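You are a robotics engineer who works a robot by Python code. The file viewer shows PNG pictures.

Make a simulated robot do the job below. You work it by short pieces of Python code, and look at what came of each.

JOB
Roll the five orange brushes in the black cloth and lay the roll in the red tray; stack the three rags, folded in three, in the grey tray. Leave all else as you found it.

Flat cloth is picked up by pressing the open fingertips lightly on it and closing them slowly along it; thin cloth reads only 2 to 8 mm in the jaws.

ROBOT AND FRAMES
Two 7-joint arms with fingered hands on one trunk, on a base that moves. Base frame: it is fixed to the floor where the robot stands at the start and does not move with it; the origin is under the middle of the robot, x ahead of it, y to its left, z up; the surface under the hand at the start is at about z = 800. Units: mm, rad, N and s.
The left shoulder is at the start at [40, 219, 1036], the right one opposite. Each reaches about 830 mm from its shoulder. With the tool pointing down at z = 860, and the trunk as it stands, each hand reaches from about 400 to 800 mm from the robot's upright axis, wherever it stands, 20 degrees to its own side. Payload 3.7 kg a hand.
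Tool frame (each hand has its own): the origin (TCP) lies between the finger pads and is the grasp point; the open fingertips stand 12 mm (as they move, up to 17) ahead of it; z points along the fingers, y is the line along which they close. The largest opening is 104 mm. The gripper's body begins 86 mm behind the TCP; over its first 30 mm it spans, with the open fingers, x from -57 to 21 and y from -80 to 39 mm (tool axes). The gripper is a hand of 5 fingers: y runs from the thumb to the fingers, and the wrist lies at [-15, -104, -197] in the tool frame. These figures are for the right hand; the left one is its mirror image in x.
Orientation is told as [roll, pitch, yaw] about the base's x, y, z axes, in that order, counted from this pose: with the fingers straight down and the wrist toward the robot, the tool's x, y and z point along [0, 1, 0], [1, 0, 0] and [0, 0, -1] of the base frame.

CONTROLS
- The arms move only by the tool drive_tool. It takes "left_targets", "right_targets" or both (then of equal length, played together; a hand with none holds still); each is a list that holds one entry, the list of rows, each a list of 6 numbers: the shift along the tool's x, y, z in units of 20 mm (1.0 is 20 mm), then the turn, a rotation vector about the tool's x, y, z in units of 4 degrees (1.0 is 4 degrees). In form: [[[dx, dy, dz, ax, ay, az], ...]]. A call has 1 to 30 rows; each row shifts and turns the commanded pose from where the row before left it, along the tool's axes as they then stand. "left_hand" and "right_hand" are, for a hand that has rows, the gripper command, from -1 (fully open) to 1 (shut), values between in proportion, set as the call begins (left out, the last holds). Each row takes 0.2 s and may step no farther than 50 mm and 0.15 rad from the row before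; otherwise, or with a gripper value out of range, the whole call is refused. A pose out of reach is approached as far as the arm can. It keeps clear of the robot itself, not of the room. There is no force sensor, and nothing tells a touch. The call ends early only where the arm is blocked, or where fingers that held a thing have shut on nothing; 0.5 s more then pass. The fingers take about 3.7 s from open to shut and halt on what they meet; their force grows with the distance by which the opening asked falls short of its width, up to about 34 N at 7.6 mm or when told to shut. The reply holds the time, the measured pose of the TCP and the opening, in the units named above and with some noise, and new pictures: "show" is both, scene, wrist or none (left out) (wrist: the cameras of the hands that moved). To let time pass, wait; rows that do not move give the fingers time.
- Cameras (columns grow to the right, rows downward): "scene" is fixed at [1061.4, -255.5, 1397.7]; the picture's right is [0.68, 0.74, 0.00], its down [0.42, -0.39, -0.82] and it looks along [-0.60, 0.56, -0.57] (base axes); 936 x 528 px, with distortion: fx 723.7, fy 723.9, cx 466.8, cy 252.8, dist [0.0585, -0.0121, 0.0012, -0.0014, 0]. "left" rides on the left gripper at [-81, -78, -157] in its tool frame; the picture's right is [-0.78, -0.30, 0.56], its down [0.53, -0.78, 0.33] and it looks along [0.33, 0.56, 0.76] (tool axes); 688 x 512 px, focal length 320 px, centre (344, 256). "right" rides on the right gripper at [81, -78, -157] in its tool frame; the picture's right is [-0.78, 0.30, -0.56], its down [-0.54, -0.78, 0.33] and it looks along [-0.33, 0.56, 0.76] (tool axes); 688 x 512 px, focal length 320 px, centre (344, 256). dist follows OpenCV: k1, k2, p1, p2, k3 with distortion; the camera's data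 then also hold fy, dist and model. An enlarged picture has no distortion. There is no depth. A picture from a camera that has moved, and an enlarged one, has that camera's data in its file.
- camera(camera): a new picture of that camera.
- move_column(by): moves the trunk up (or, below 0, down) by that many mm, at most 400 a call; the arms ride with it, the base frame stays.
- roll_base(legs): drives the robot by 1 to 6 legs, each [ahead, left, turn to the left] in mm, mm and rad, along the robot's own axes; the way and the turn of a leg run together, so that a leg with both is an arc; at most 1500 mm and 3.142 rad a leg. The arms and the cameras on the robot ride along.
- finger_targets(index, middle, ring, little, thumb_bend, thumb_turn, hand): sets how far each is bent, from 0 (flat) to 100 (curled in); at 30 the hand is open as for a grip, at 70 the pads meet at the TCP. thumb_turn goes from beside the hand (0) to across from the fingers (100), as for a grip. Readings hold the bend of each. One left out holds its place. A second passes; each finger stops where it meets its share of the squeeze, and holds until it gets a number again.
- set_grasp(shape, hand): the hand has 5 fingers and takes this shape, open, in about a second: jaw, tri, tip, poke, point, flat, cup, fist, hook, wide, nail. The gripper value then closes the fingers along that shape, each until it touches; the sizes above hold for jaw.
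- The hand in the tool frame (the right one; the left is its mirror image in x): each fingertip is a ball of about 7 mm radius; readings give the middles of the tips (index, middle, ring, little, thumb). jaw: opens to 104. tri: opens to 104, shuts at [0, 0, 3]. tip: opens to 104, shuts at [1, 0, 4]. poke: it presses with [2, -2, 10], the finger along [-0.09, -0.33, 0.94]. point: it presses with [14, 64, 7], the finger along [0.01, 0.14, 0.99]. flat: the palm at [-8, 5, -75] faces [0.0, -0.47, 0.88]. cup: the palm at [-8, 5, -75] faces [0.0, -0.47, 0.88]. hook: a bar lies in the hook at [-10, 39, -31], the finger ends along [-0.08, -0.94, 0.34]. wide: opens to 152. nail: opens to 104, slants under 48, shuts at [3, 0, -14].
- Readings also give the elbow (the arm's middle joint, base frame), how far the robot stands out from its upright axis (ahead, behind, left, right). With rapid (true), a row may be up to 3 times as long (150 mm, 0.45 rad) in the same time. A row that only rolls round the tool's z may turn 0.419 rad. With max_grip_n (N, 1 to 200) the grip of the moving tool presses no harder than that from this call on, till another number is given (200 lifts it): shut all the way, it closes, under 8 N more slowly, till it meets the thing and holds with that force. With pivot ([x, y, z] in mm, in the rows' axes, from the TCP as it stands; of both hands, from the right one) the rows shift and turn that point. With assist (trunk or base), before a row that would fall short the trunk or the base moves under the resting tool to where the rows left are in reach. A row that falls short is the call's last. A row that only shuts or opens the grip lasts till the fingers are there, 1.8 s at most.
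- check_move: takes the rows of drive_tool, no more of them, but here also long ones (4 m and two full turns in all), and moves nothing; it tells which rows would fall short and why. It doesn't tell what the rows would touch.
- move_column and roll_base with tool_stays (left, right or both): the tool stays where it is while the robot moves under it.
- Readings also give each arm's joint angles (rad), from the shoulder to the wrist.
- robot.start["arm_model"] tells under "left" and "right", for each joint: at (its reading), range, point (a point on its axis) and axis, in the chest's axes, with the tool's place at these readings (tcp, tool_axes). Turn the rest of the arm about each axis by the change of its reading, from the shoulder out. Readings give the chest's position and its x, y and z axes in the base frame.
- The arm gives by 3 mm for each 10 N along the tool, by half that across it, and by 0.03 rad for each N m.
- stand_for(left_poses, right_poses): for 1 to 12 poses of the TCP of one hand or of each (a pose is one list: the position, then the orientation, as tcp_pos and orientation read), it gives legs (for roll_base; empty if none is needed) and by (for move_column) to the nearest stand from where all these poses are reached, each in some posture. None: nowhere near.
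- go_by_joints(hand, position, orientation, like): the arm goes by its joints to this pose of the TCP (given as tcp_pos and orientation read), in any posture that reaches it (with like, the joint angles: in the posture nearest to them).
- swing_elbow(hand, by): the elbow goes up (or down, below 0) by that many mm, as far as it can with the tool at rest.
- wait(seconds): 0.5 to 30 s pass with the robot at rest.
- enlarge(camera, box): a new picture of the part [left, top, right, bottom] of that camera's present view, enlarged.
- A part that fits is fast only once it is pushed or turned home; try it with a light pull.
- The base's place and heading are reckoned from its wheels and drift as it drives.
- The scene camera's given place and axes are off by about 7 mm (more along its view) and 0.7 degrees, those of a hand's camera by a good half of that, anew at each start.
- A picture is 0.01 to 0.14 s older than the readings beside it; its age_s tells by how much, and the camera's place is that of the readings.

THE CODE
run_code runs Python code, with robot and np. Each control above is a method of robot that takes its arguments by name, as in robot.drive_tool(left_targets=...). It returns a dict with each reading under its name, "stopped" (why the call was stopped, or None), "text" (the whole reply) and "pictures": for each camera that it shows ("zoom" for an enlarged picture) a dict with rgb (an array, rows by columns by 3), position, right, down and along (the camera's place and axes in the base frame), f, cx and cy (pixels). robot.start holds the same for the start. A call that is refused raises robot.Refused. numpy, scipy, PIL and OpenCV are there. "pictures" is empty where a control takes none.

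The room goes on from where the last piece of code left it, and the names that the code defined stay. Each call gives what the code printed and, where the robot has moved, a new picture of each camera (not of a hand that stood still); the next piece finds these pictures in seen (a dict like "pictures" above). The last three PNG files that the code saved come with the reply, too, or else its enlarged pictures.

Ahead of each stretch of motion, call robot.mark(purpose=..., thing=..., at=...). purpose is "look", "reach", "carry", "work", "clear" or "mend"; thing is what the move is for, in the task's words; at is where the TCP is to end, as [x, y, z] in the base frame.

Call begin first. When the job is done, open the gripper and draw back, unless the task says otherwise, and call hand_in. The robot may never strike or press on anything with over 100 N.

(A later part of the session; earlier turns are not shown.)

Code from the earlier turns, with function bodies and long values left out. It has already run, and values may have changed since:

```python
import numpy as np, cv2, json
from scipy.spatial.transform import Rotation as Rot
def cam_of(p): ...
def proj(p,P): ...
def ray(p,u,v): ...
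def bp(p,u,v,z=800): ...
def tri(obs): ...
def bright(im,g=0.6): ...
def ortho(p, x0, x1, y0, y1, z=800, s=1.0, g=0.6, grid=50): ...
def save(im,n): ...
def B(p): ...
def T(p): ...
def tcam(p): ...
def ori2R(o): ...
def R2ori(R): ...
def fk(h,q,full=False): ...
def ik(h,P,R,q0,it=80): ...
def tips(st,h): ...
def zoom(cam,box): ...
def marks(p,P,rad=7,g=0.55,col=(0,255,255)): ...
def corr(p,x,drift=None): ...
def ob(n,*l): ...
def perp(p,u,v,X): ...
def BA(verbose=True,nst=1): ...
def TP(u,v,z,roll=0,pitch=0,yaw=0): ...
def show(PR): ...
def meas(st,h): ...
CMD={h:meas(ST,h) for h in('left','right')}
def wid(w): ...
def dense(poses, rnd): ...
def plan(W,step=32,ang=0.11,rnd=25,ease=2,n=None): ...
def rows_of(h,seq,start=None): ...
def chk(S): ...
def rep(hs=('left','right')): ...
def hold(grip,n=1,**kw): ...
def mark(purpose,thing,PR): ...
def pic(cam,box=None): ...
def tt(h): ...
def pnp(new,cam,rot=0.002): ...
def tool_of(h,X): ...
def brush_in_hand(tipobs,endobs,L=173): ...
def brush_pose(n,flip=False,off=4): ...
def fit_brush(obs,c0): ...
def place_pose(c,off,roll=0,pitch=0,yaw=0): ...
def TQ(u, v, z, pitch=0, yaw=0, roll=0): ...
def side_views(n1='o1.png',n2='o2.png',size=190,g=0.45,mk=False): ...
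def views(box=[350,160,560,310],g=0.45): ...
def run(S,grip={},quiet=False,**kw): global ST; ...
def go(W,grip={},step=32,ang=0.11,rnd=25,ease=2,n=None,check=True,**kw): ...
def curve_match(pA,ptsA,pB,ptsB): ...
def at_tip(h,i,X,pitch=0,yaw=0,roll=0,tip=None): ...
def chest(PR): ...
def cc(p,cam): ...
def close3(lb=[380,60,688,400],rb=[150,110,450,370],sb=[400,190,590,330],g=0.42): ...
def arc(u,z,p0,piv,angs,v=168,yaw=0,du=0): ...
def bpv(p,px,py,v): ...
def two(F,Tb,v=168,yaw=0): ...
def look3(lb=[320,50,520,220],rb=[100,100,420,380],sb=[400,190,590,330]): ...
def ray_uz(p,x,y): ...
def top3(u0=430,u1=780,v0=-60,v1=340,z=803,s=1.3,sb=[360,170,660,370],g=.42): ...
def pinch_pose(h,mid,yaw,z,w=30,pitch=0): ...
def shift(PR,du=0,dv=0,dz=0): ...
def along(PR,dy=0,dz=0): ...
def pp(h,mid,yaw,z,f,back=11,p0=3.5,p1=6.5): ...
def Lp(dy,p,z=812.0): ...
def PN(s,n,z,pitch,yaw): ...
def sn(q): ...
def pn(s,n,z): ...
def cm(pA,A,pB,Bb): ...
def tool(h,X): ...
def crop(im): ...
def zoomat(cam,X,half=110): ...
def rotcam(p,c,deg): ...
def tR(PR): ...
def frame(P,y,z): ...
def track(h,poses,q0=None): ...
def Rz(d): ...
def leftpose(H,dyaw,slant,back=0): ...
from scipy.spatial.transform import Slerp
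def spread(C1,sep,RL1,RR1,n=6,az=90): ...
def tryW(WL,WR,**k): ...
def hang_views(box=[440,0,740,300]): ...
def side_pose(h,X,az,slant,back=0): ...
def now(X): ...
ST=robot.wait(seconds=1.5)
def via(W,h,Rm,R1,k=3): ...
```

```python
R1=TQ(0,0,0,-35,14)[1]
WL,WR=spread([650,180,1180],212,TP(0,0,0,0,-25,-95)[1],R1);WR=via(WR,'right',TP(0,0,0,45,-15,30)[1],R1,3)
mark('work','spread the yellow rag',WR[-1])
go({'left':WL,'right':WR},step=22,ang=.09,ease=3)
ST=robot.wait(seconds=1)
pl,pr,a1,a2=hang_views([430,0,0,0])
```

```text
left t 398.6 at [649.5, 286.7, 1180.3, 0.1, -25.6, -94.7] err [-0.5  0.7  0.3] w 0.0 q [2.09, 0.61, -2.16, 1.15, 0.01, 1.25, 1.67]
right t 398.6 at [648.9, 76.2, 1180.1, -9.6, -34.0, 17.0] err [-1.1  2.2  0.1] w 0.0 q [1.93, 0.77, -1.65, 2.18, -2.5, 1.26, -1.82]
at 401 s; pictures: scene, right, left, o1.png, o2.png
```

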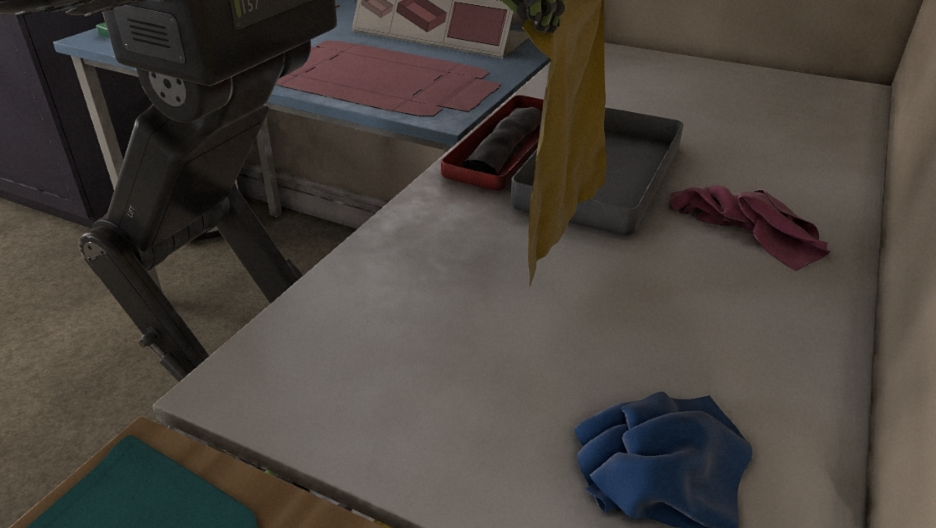

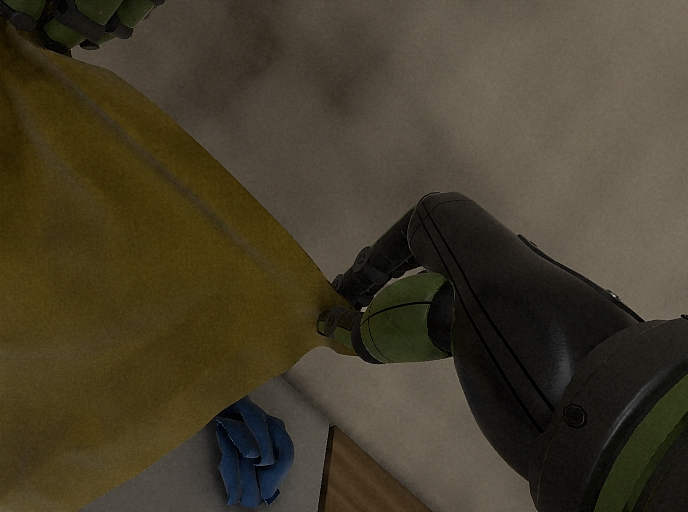

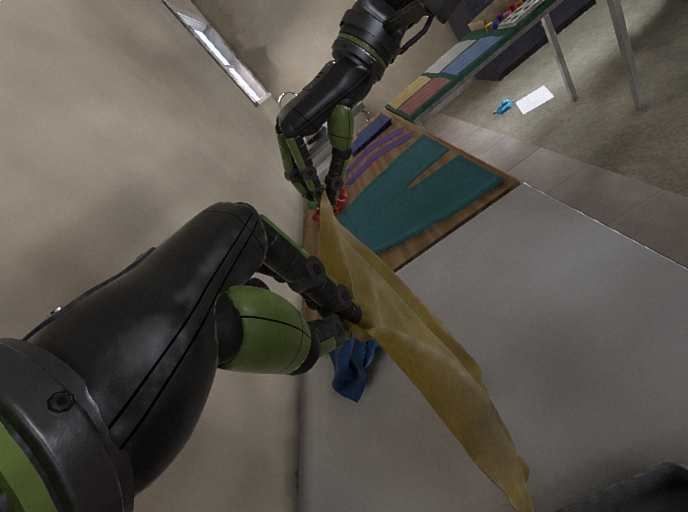

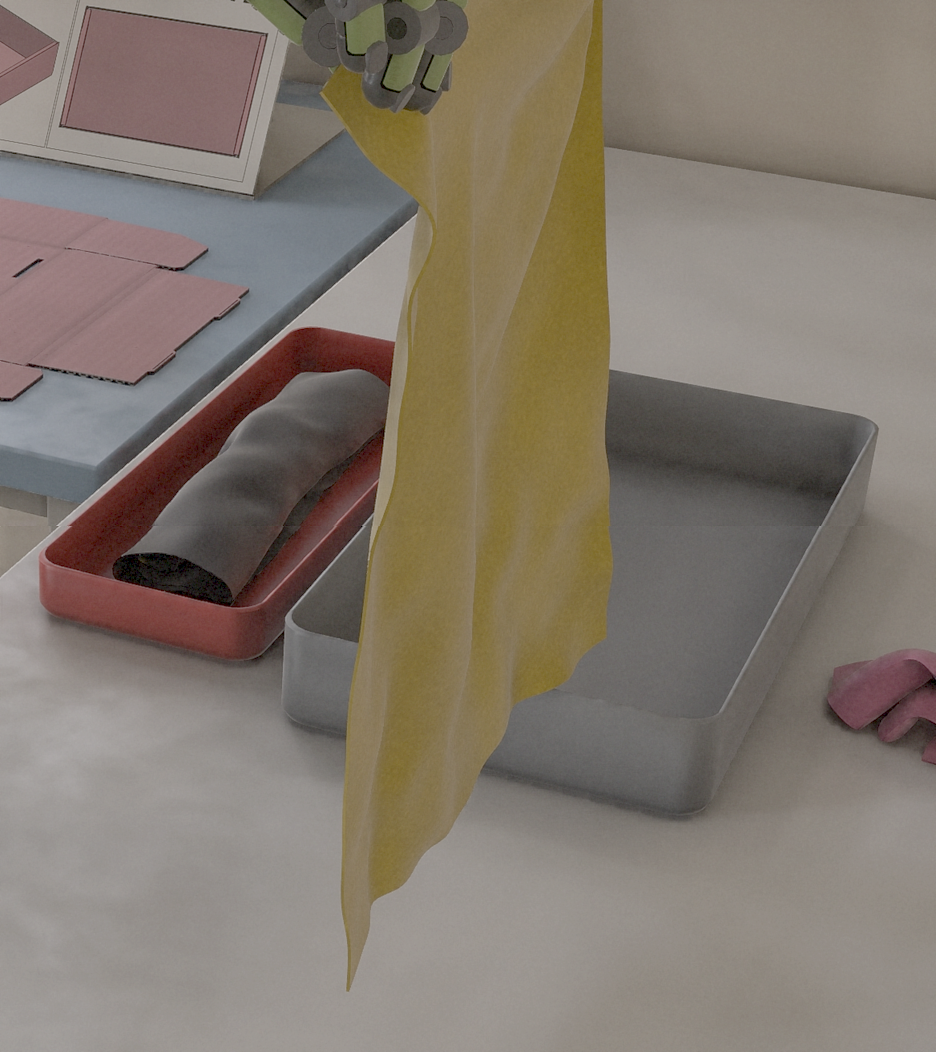

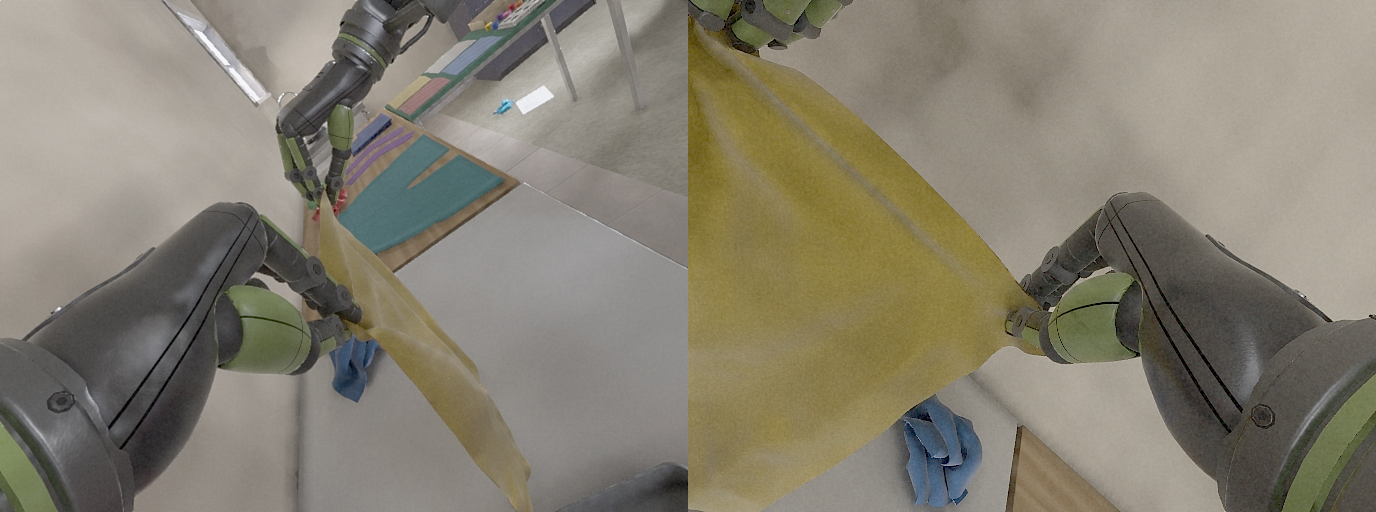

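```python
def bpu(p,px,py,u):
    A=bp(p,px,py,800);C=bp(p,px,py,900);t=(u-A[0])/(C[0]-A[0]);return A+t*(C-A)
print('BR',[bpv(a2,348,464,v).round().tolist() for v in (30,45,60)]);print('BL',[bpv(a2,606,112,v).round().tolist() for v in (290,305,320)])
print('mid',[bpv(a2,505,210,v).round().tolist() for v in (190,210)],[bpv(a2,445,312,v).round().tolist() for v in (120,140)])
print('top right corner',[bpv(a1,322,95,v).round().tolist() for v in (35,45,55)])
for z in (848,854,860): print(z,'tray rim',[bp(a2,x,y,z)[:2].round().tolist() for x,y in((285,95),(300,108),(700,192),(722,178))],[bp(a1,x,y,z)[:2].round().tolist() for x,y in((865,417),(878,430),(620,372))])
print('base',[bp(a2,x,y,801.4)[:2].round().tolist() for x,y in((300,198),(690,288))])
```

```text
BR [[672.0, 30.0, 885.0], [666.0, 45.0, 873.0], [661.0, 60.0, 861.0]]
BL [[675.0, 290.0, 893.0], [672.0, 305.0, 884.0], [668.0, 320.0, 876.0]]
mid [[668.0, 190.0, 897.0], [662.0, 210.0, 885.0]] [[671.0, 120.0, 893.0], [665.0, 140.0, 879.0]]
top right corner [[644.0, 35.0, 1179.0], [640.0, 45.0, 1176.0], [635.0, 55.0, 1173.0]]
848 tray rim [[521.0, 317.0], [532.0, 309.0], [712.0, 322.0], [717.0, 338.0]] [[699.0, 660.0], [709.0, 647.0], [567.0, 655.0]]
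854 tray rim [[525.0, 306.0], [536.0, 299.0], [714.0, 312.0], [719.0, 327.0]] [[701.0, 646.0], [711.0, 633.0], [571.0, 642.0]]
860 tray rim [[530.0, 296.0], [540.0, 289.0], [716.0, 301.0], [721.0, 317.0]] [[704.0, 632.0], [713.0, 620.0], [575.0, 628.0]]
base [[534.0, 309.0], [715.0, 320.0]]
at 401 s; pictures: none, as the robot has not moved
```

```python
SEP=208;VC=484
def pair(u,z,vc=None,rp=-25,ry=28,lp=-15,ly=-62,sep=None,dz=0):
    vc=VC if vc is None else vc;sep=SEP if sep is None else sep
    return TP(u-3.5,vc+sep/2,z+dz/2,0,lp,ly),TP(u+3.5,vc-sep/2,z-dz/2,0,rp,ry)
def W2(L): return {'left':[p[0] for p in L],'right':[p[1] for p in L]}
path=[pair(660,1178,330,-32,22,-22,-78),pair(672,1172,None,-30,28,-20,-62),pair(660,1102),pair(552,1000),pair(672,895,None,-20),pair(580,835,None,-15,25,-10,-62)]
S=plan(W2(path),step=45,ang=.14);print(len(S['left']),chk(S)['text'].split('\n')[0][:600])
print(track('right',S['right']),track('left',S['left']))
```

```text
19 every row is in reach
(array([ 1.30833602, -0.18058668, -1.96286023,  1.38925438, -2.78209934,
        1.07541451, -1.46612168]), np.float64(0.0009151163962061689), np.float64(0.08024065753305232)) (array([ 1.68556389,  1.15494495, -2.47146506,  1.23639102, -0.06541601,
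        0.84043112,  1.18440185]), np.float64(0.000945603733588864), np.float64(0.030218880854806507))
at 401 s; pictures: scene
```

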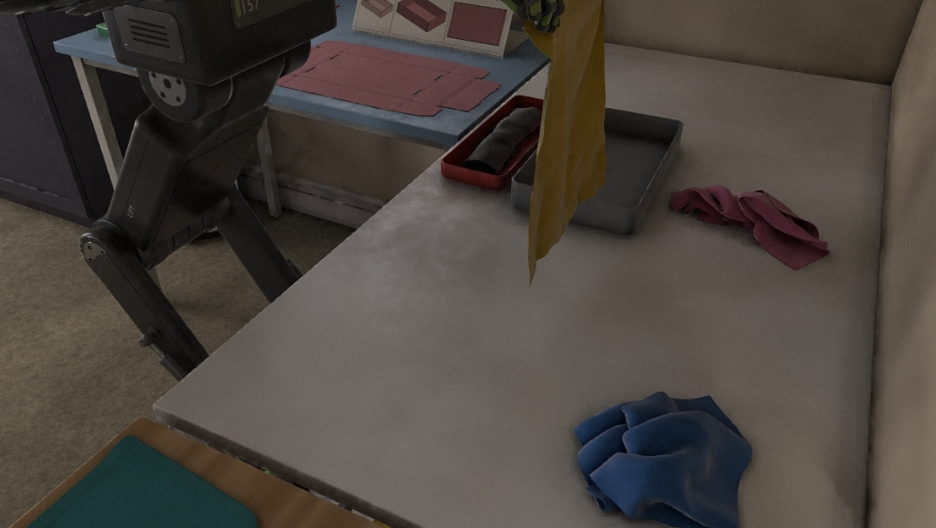

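```python
mark('carry','yellow rag',pair(672,1172)[1])
go(W2([pair(660,1180,330,-32,22,-22,-78),pair(672,1172,None,-30,28,-20,-62)]),step=24,ang=.08,ease=4,rnd=60)
ST=robot.wait(seconds=.5)
def tray_views(g=.5):
    pl=pic('left');pr=pic('right');a=pic('scene',[480,60,760,245])
    save(bright(a['rgb'],g),'o1.png');save(np.hstack([bright(pl['rgb'],g+.05),bright(pr['rgb'],g)]),'o2.png');return pl,pr,a
pl,pr,a=tray_views()
```

```text
left t 404.8 at [667.1, 591.3, 1171.4, 0.0, -20.1, -61.9] err [-1.4  3.3 -0.6] w 0.0 q [2.12, 1.02, -2.12, 0.84, -0.35, 1.42, 1.82]
right t 404.8 at [673.6, 382.7, 1172.3, -0.5, -30.0, 28.1] err [-1.9  2.7  0.3] w 0.0 q [1.84, -0.04, -1.57, 1.44, -2.4, 1.05, -1.85]
at 406 s; pictures: scene, right, left, o1.png, o2.png
```

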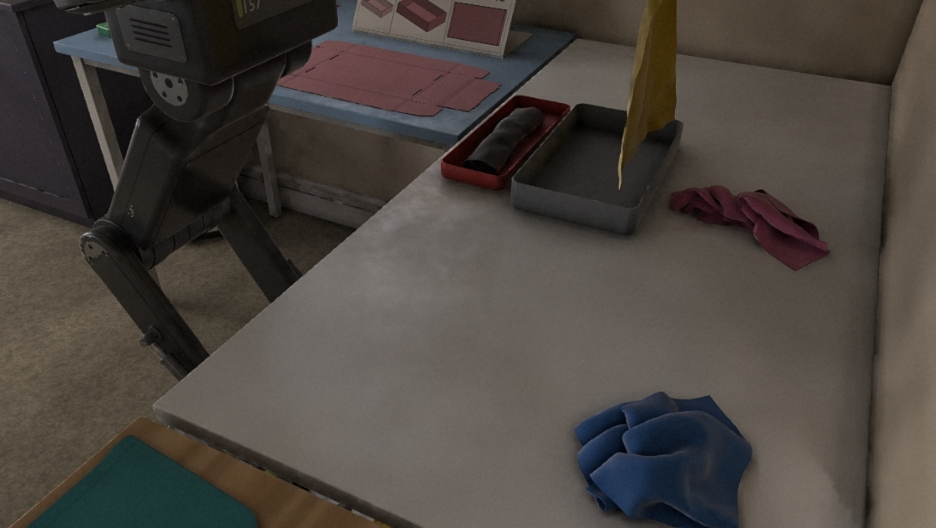

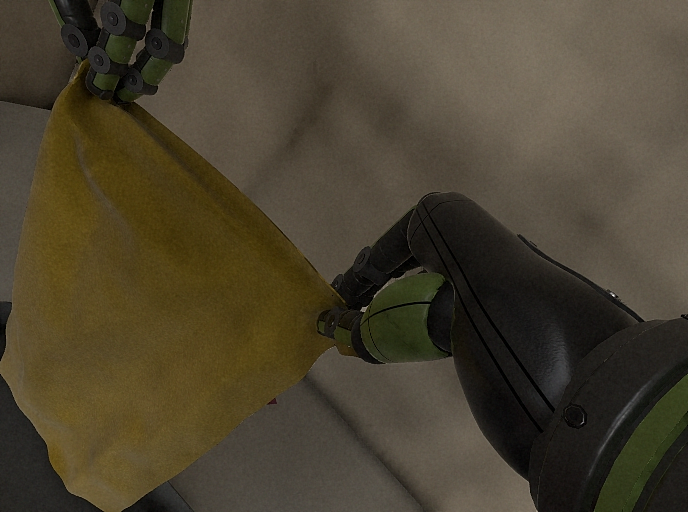

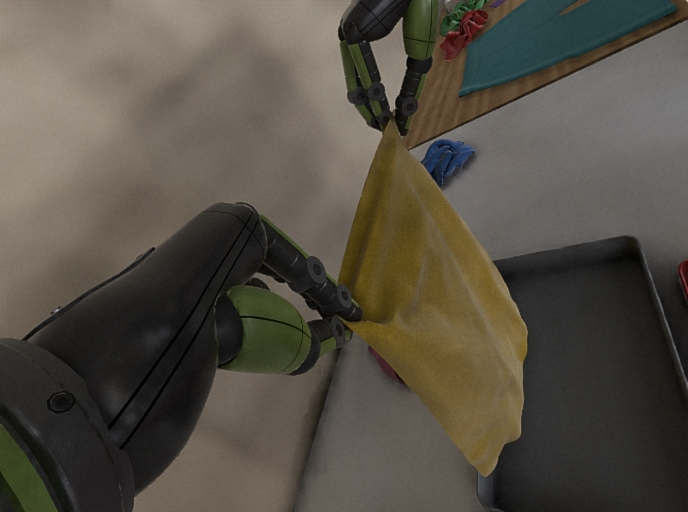

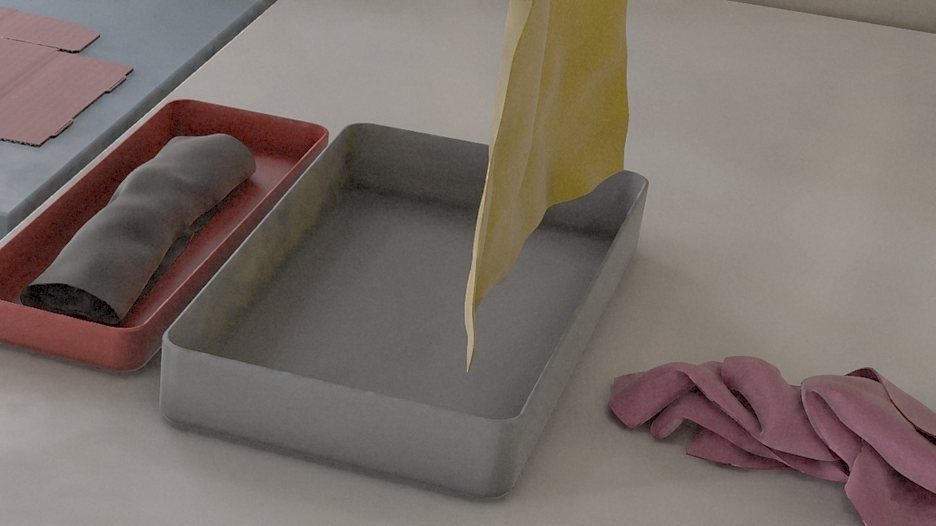

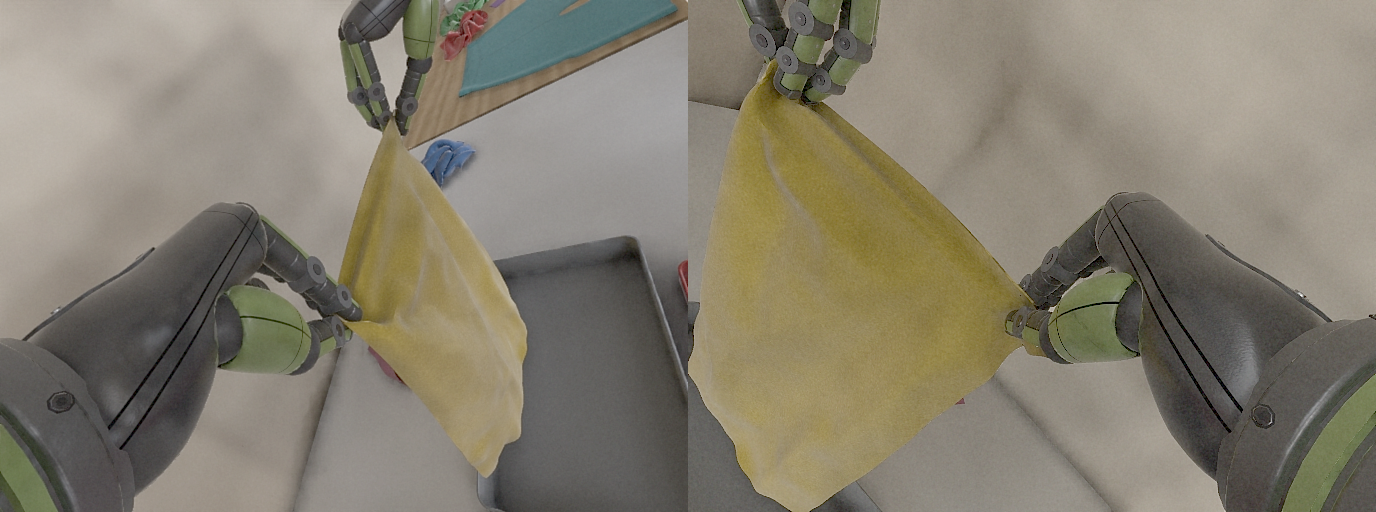

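```python
print('BL',tri([(a,624,169),(pl,485,476),(pr,0,367)]))
print('BR',[bpv(a,468,372,v).round().tolist() for v in (335,350,365)],[bp(pr,112,511,z).round().tolist() for z in (865,880)])
print('mid',tri([(a,549,207),(pl,521,436),(pr,50,458)]))
print('tray by left',[bp(pl,x,y,853)[:2].round().tolist() for x,y in((632,237),(500,260),(480,495),(686,400))])
print('tray by scene',[bp(a,x,y,853)[:2].round().tolist() for x,y in((163,338),(180,348),(500,419),(522,410),(647,180),(635,172),(365,124),(342,130))])
```

```text
BL (array([689.68787052, 606.9804755 , 854.50075247]), [17.9, 19.3, 34.9])
BR [[687.0, 335.0, 862.0], [683.0, 350.0, 854.0], [680.0, 365.0, 845.0]] [[659.0, 396.0, 865.0], [653.0, 396.0, 880.0]]
mid (array([667.14599059, 528.19479818, 846.82696542]), [24.6, 41.5, 54.2])
tray by left [[531.0, 313.0], [695.0, 313.0], [710.0, 639.0], [524.0, 517.0]]
tray by scene [[525.0, 309.0], [537.0, 304.0], [712.0, 312.0], [719.0, 326.0], [709.0, 641.0], [699.0, 649.0], [522.0, 640.0], [512.0, 624.0]]
at 406 s; pictures: none, as the robot has not moved
```

```python
print('BL',tri([(a,624,169),(pl,485,476)]))
k=dict(vc=481,dz=-6)
mark('work','fold the yellow rag in three',pair(552,1005)[1])
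go(W2([pair(668,1125,rp=-30,lp=-20,**k),pair(640,1095,rp=-28,lp=-18,**k),pair(590,1055,rp=-26,lp=-16,**k),pair(566,1028,**k)]),step=13,ease=2,rnd=15)
pl,pr,a=tray_views()
```

```text
BL (array([698.28737364, 620.78047622, 866.45519002]), [1.5, 1.5])
left t 409.6 at [562.1, 587.5, 1024.2, -0.4, -15.3, -61.8] err [-0.4  2.5 -0.8] w 0.0 q [2.04, 1.46, -2.13, 1.49, -0.64, 1.13, 1.83]
right t 409.6 at [568.7, 379.5, 1031.9, -0.4, -25.1, 28.0] err [-0.8  2.5  0.9] w 0.0 q [1.53, -0.05, -1.64, 1.79, -2.71, 1.35, -1.63]
at 410 s; pictures: scene, right, left, o1.png, o2.png
```

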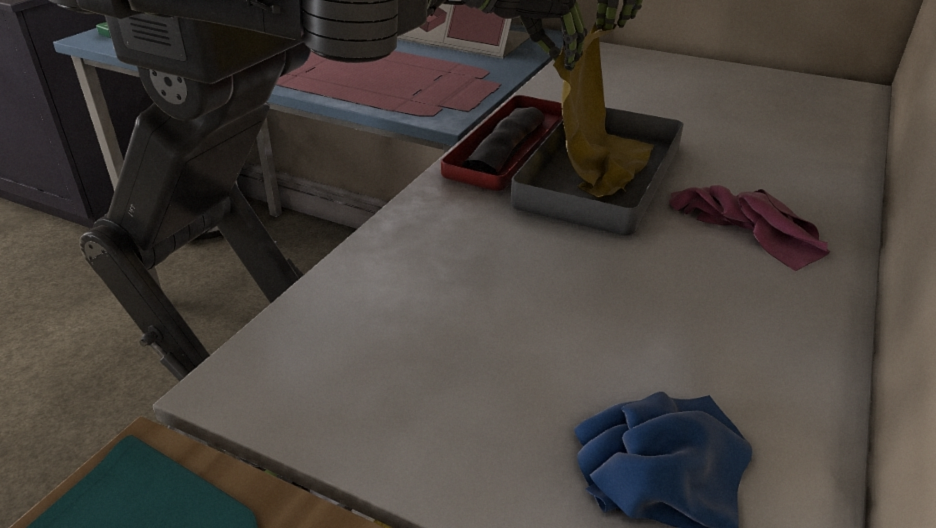

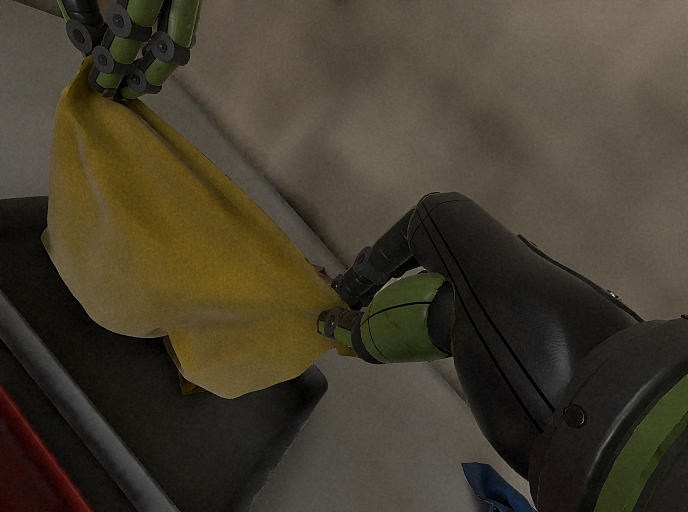

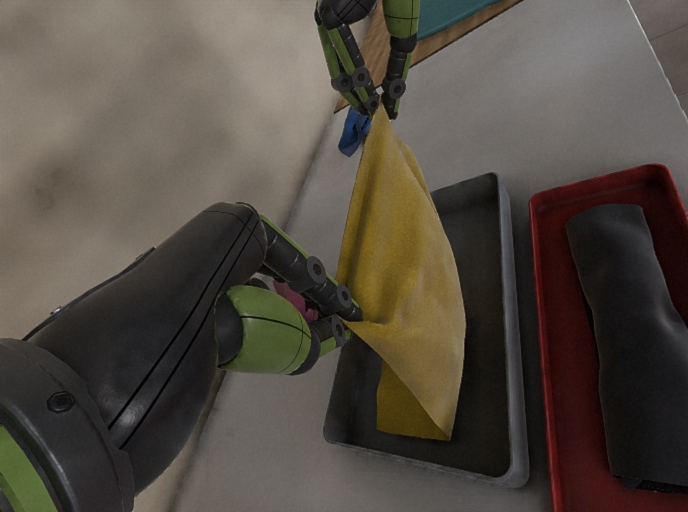

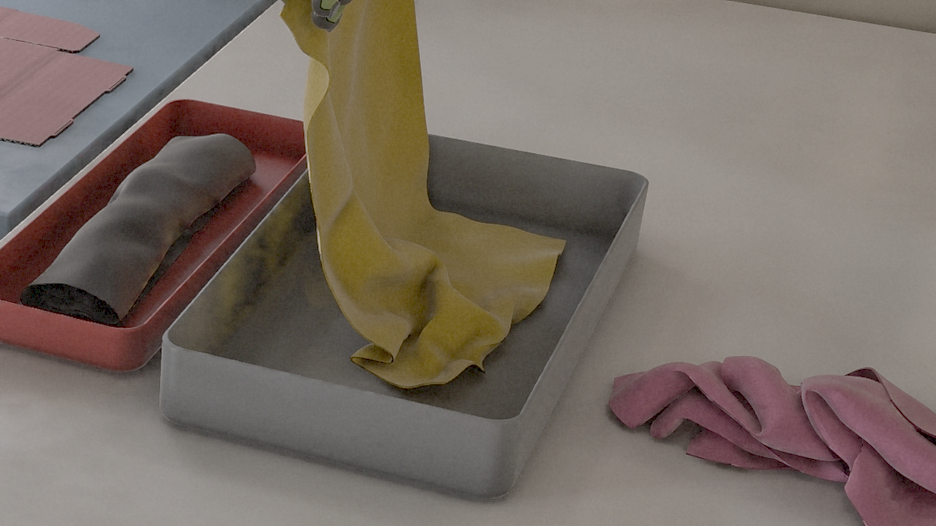

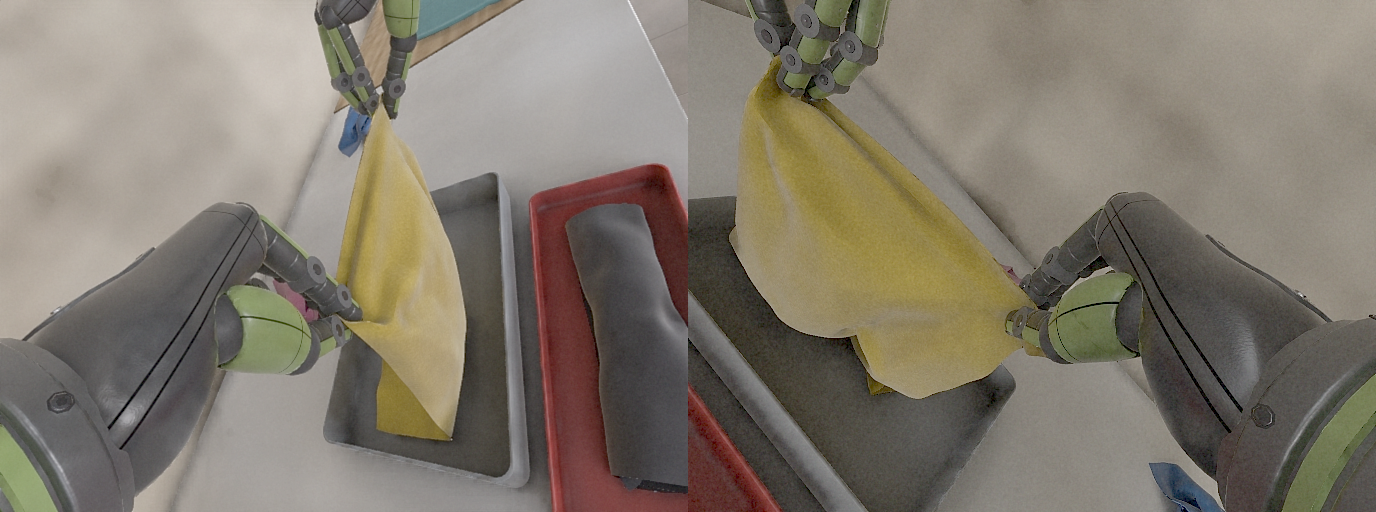

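```python
z=pic('scene',[555,110,675,210]);save(bright(z['rgb'],.5),'o1.png');z2=pic('right',[90,260,330,440]);save(bright(z2['rgb'],.42),'o2.png')
print('BL',tri([(a,565,241),(pl,377,429)]),'foldL',tri([(a,431,208),(pl,450,440)]))
print([bp(a,x,y,806).round().tolist() for x,y in((565,241),(540,305),(512,327),(484,370),(440,385),(405,388),(352,360),(392,362))])
print(bp(pr,183,395,806).round())
```

```text
BL (array([668.93586648, 623.58435126, 809.5366567 ]), [1.2, 1.2]) foldL (array([580.2833039 , 619.80938036, 814.29071271]), [1.3, 1.3])
[[667.0, 629.0, 806.0], [677.0, 535.0, 806.0], [670.0, 500.0, 806.0], [671.0, 441.0, 806.0], [653.0, 412.0, 806.0], [637.0, 400.0, 806.0], [599.0, 416.0, 806.0], [620.0, 425.0, 806.0]]
[597. 419. 806.]
at 410 s; pictures: o1.png, o2.png
```

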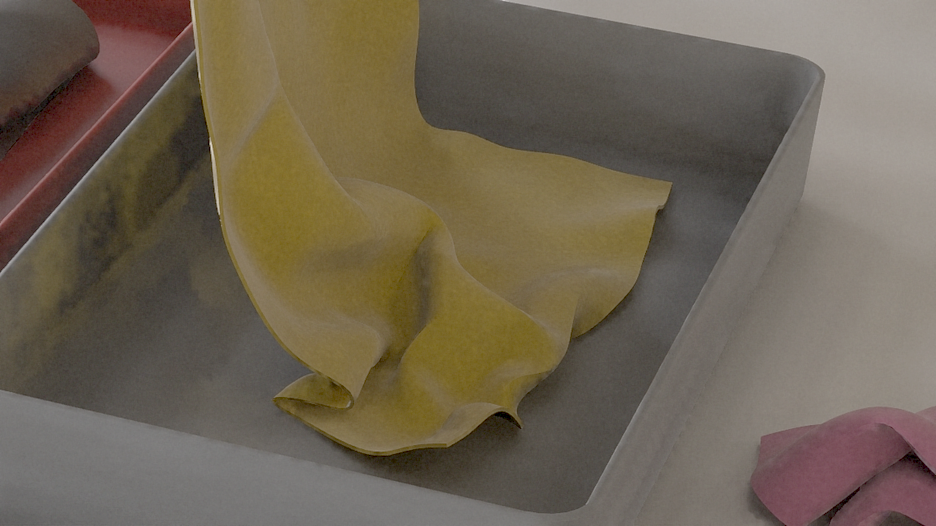

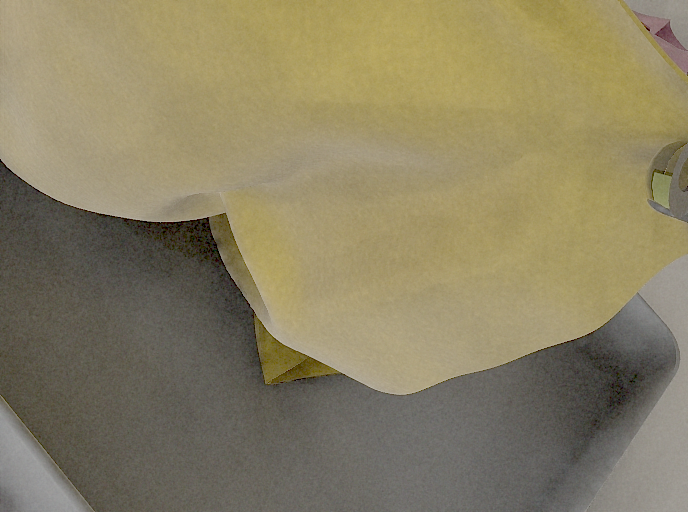

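```python
k=dict(vc=476,dz=-6)
mark('mend','yellow rag',pair(722,1178)[1])
go(W2([pair(610,1110,rp=-28,lp=-18,**k),pair(665,1182,rp=-30,lp=-20,ly=-56,**k),pair(720,1180,rp=-32,lp=-22,ly=-48,**k)]),step=20,ease=3,rnd=30)
ST=robot.wait(seconds=1)
pl,pr,a=tray_views()
```

```text
left t 413.4 at [715.5, 583.8, 1176.2, -0.1, -22.2, -47.8] err [-1.   3.8 -0.8] w 0.0 q [2.03, 1.02, -1.95, 0.9, -0.51, 1.17, 2.04]
right t 413.4 at [721.3, 375.7, 1182.9, -0.6, -32.0, 28.3] err [-2.2  3.7 -0.1] w 0.0 q [1.78, -0.04, -1.52, 1.28, -2.42, 0.96, -1.99]
at 415 s; pictures: scene, right, left, o1.png, o2.png
```

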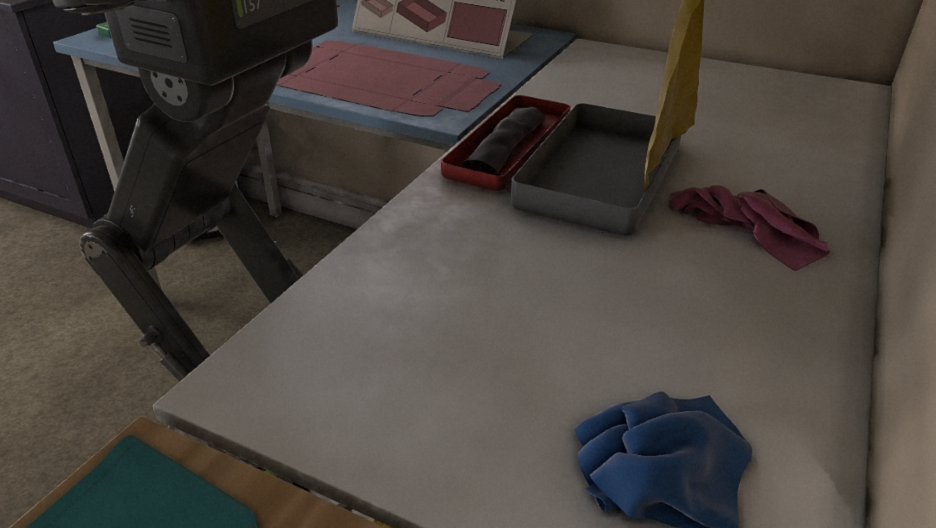

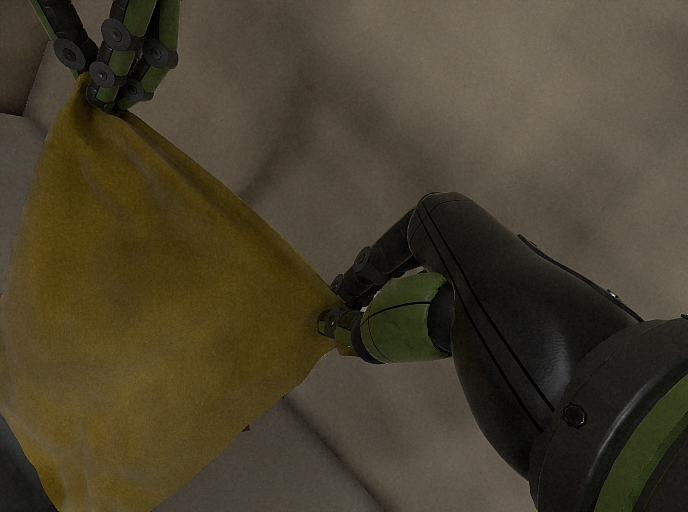

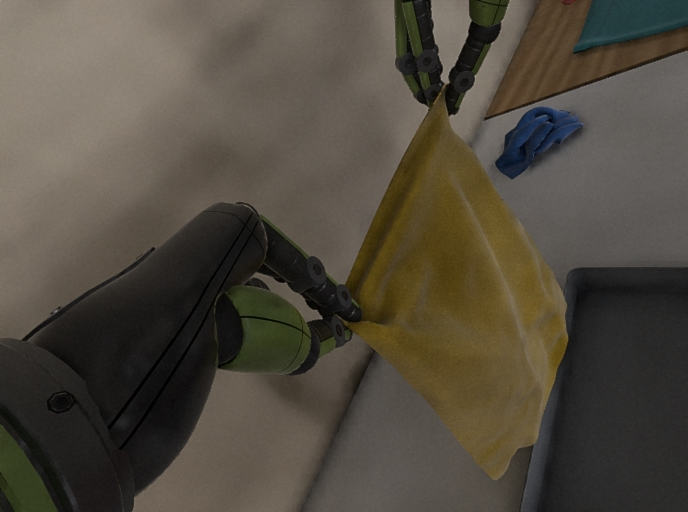

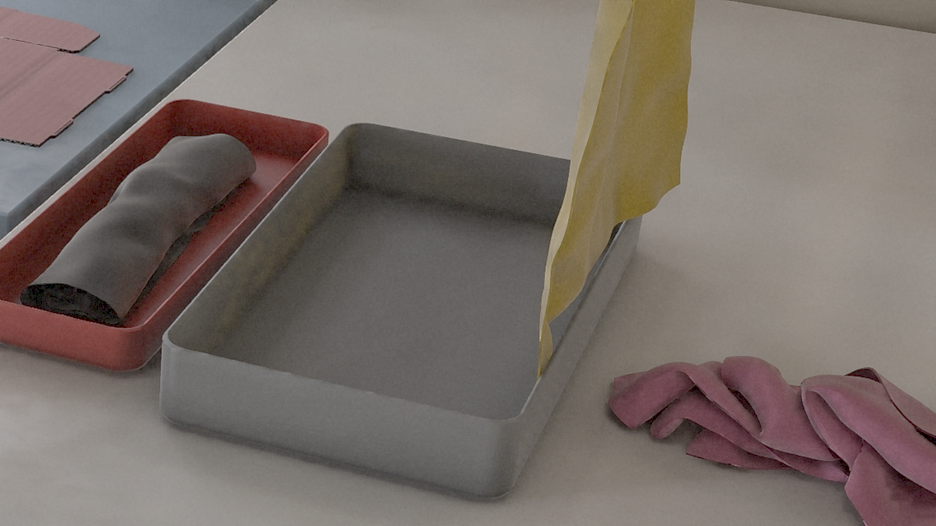

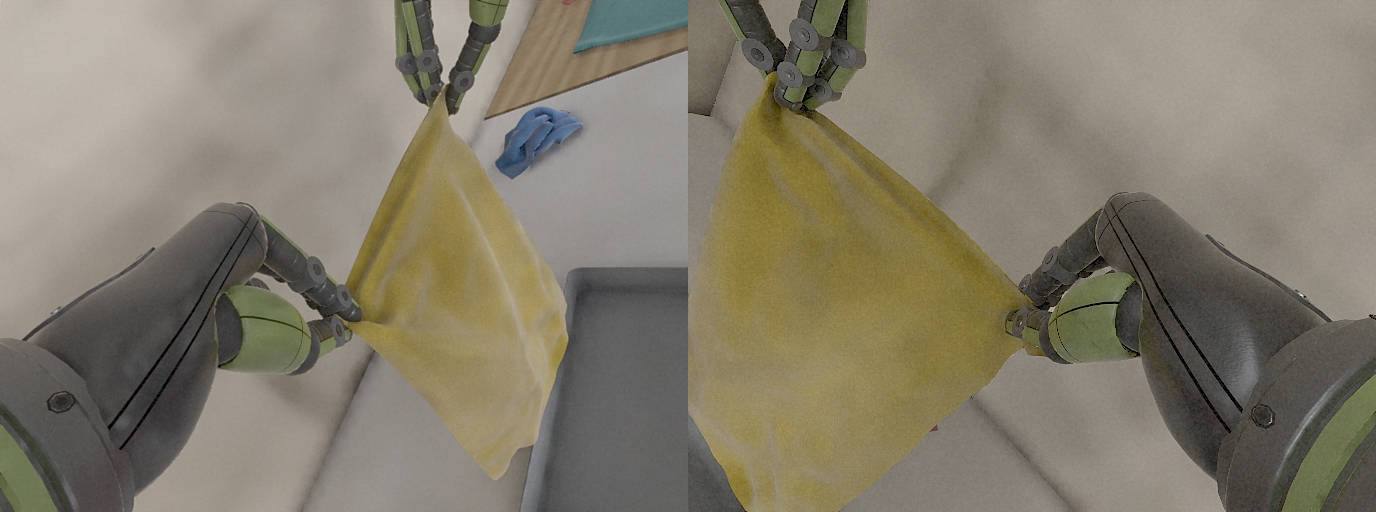

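```python
print([bpv(a,540,377,v).round().tolist() for v in (335,350,365)],tri([(a,680,183),(pl,498,479)]),[bp(pl,566,340,z).round().tolist() for z in (870,900)])
k=dict(vc=474,dz=-6)
l_,r_=pair(722,1150,rp=-32,lp=-22,ly=-48,**k);r_=shift(r_,7)
go(W2([(l_,r_),pair(700,1128,rp=-31,lp=-21,ly=-50,**k),pair(650,1116,rp=-29,lp=-19,ly=-55,**k)]),step=12,ease=2,rnd=12)
pl,pr,a=tray_views()
```

```text
[[724.0, 335.0, 869.0], [721.0, 350.0, 861.0], [718.0, 365.0, 853.0]] (array([734.25228302, 608.43146508, 869.61979227]), [0.7, 0.7]) [[703.0, 434.0, 870.0], [693.0, 447.0, 900.0]]
left t 417.4 at [646.3, 581.2, 1112.0, -0.2, -19.3, -54.7] err [-0.2  3.2 -1. ] w 0.0 q [2.05, 1.24, -2.01, 1.23, -0.56, 1.14, 1.98]
right t 417.4 at [652.3, 372.7, 1119.2, -0.3, -29.0, 28.1] err [-1.2  2.7  0.2] w 0.0 q [1.7, 0.0, -1.57, 1.58, -2.55, 1.13, -1.78]
at 418 s; pictures: scene, right, left, o1.png, o2.png
```

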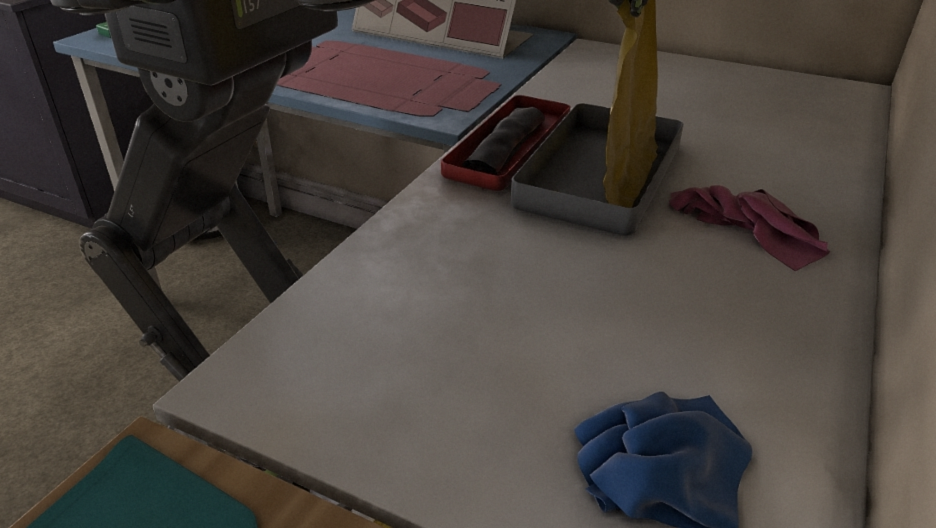

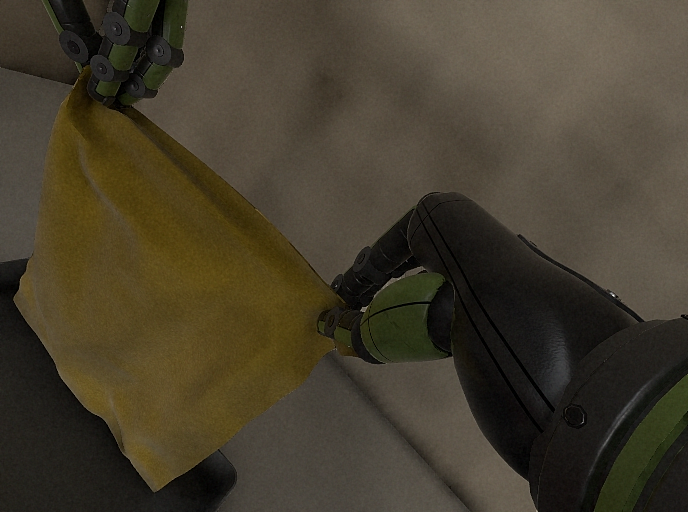

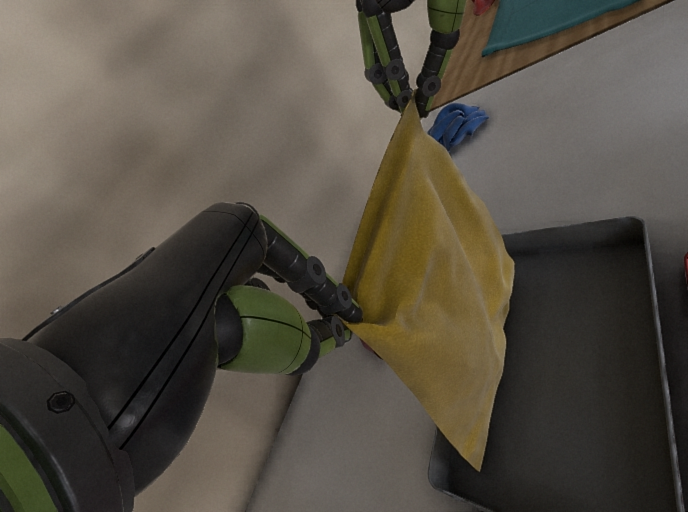

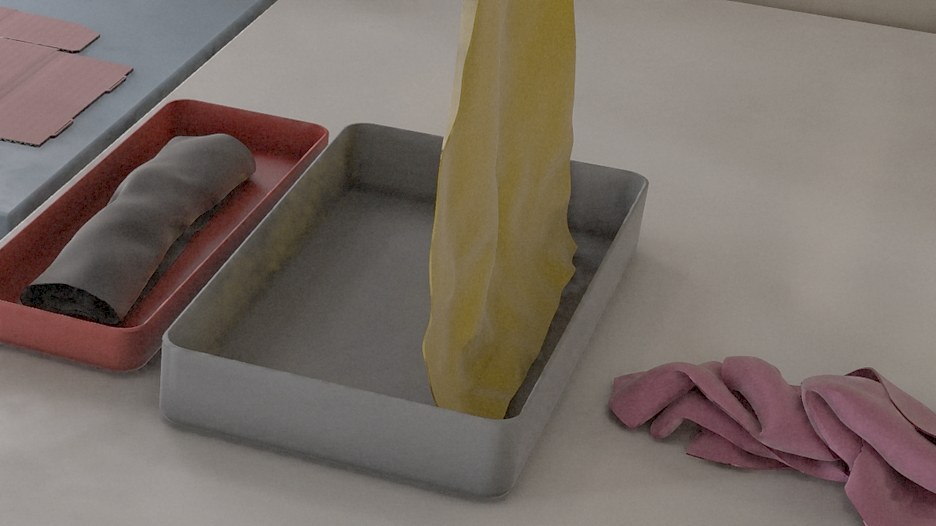

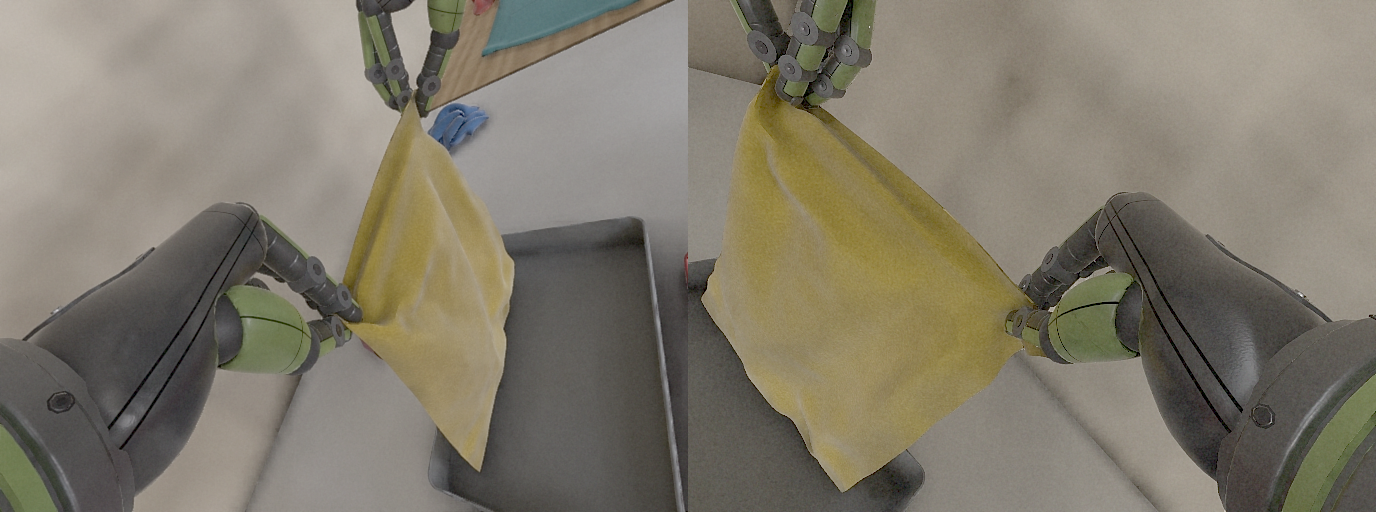

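```python
k=dict(vc=476,dz=-6)
mark('work','fold the yellow rag in three',pair(560,1020)[1])
go(W2([pair(612,1092,rp=-27,lp=-17,ly=-58,**k),pair(575,1052,rp=-26,lp=-16,ly=-60,**k),pair(560,1024,**k)]),step=12,ease=2,rnd=15)
pl,pr,a=tray_views();z=pic('scene',[555,110,675,210]);save(bright(z['rgb'],.5),'o1.png')
```

```text
left t 420.7 at [554.9, 583.0, 1020.5, -0.4, -15.2, -61.5] err [-1.6  3.  -0.5] w 0.0 q [1.97, 1.5, -2.04, 1.53, -0.68, 1.12, 1.86]
right t 420.7 at [562.9, 374.4, 1028.3, -0.3, -25.5, 28.1] err [-0.6  2.4  1.3] w 0.0 q [1.54, -0.04, -1.66, 1.82, -2.72, 1.36, -1.59]
at 421 s; pictures: scene, right, left, o2.png, o1.png
```

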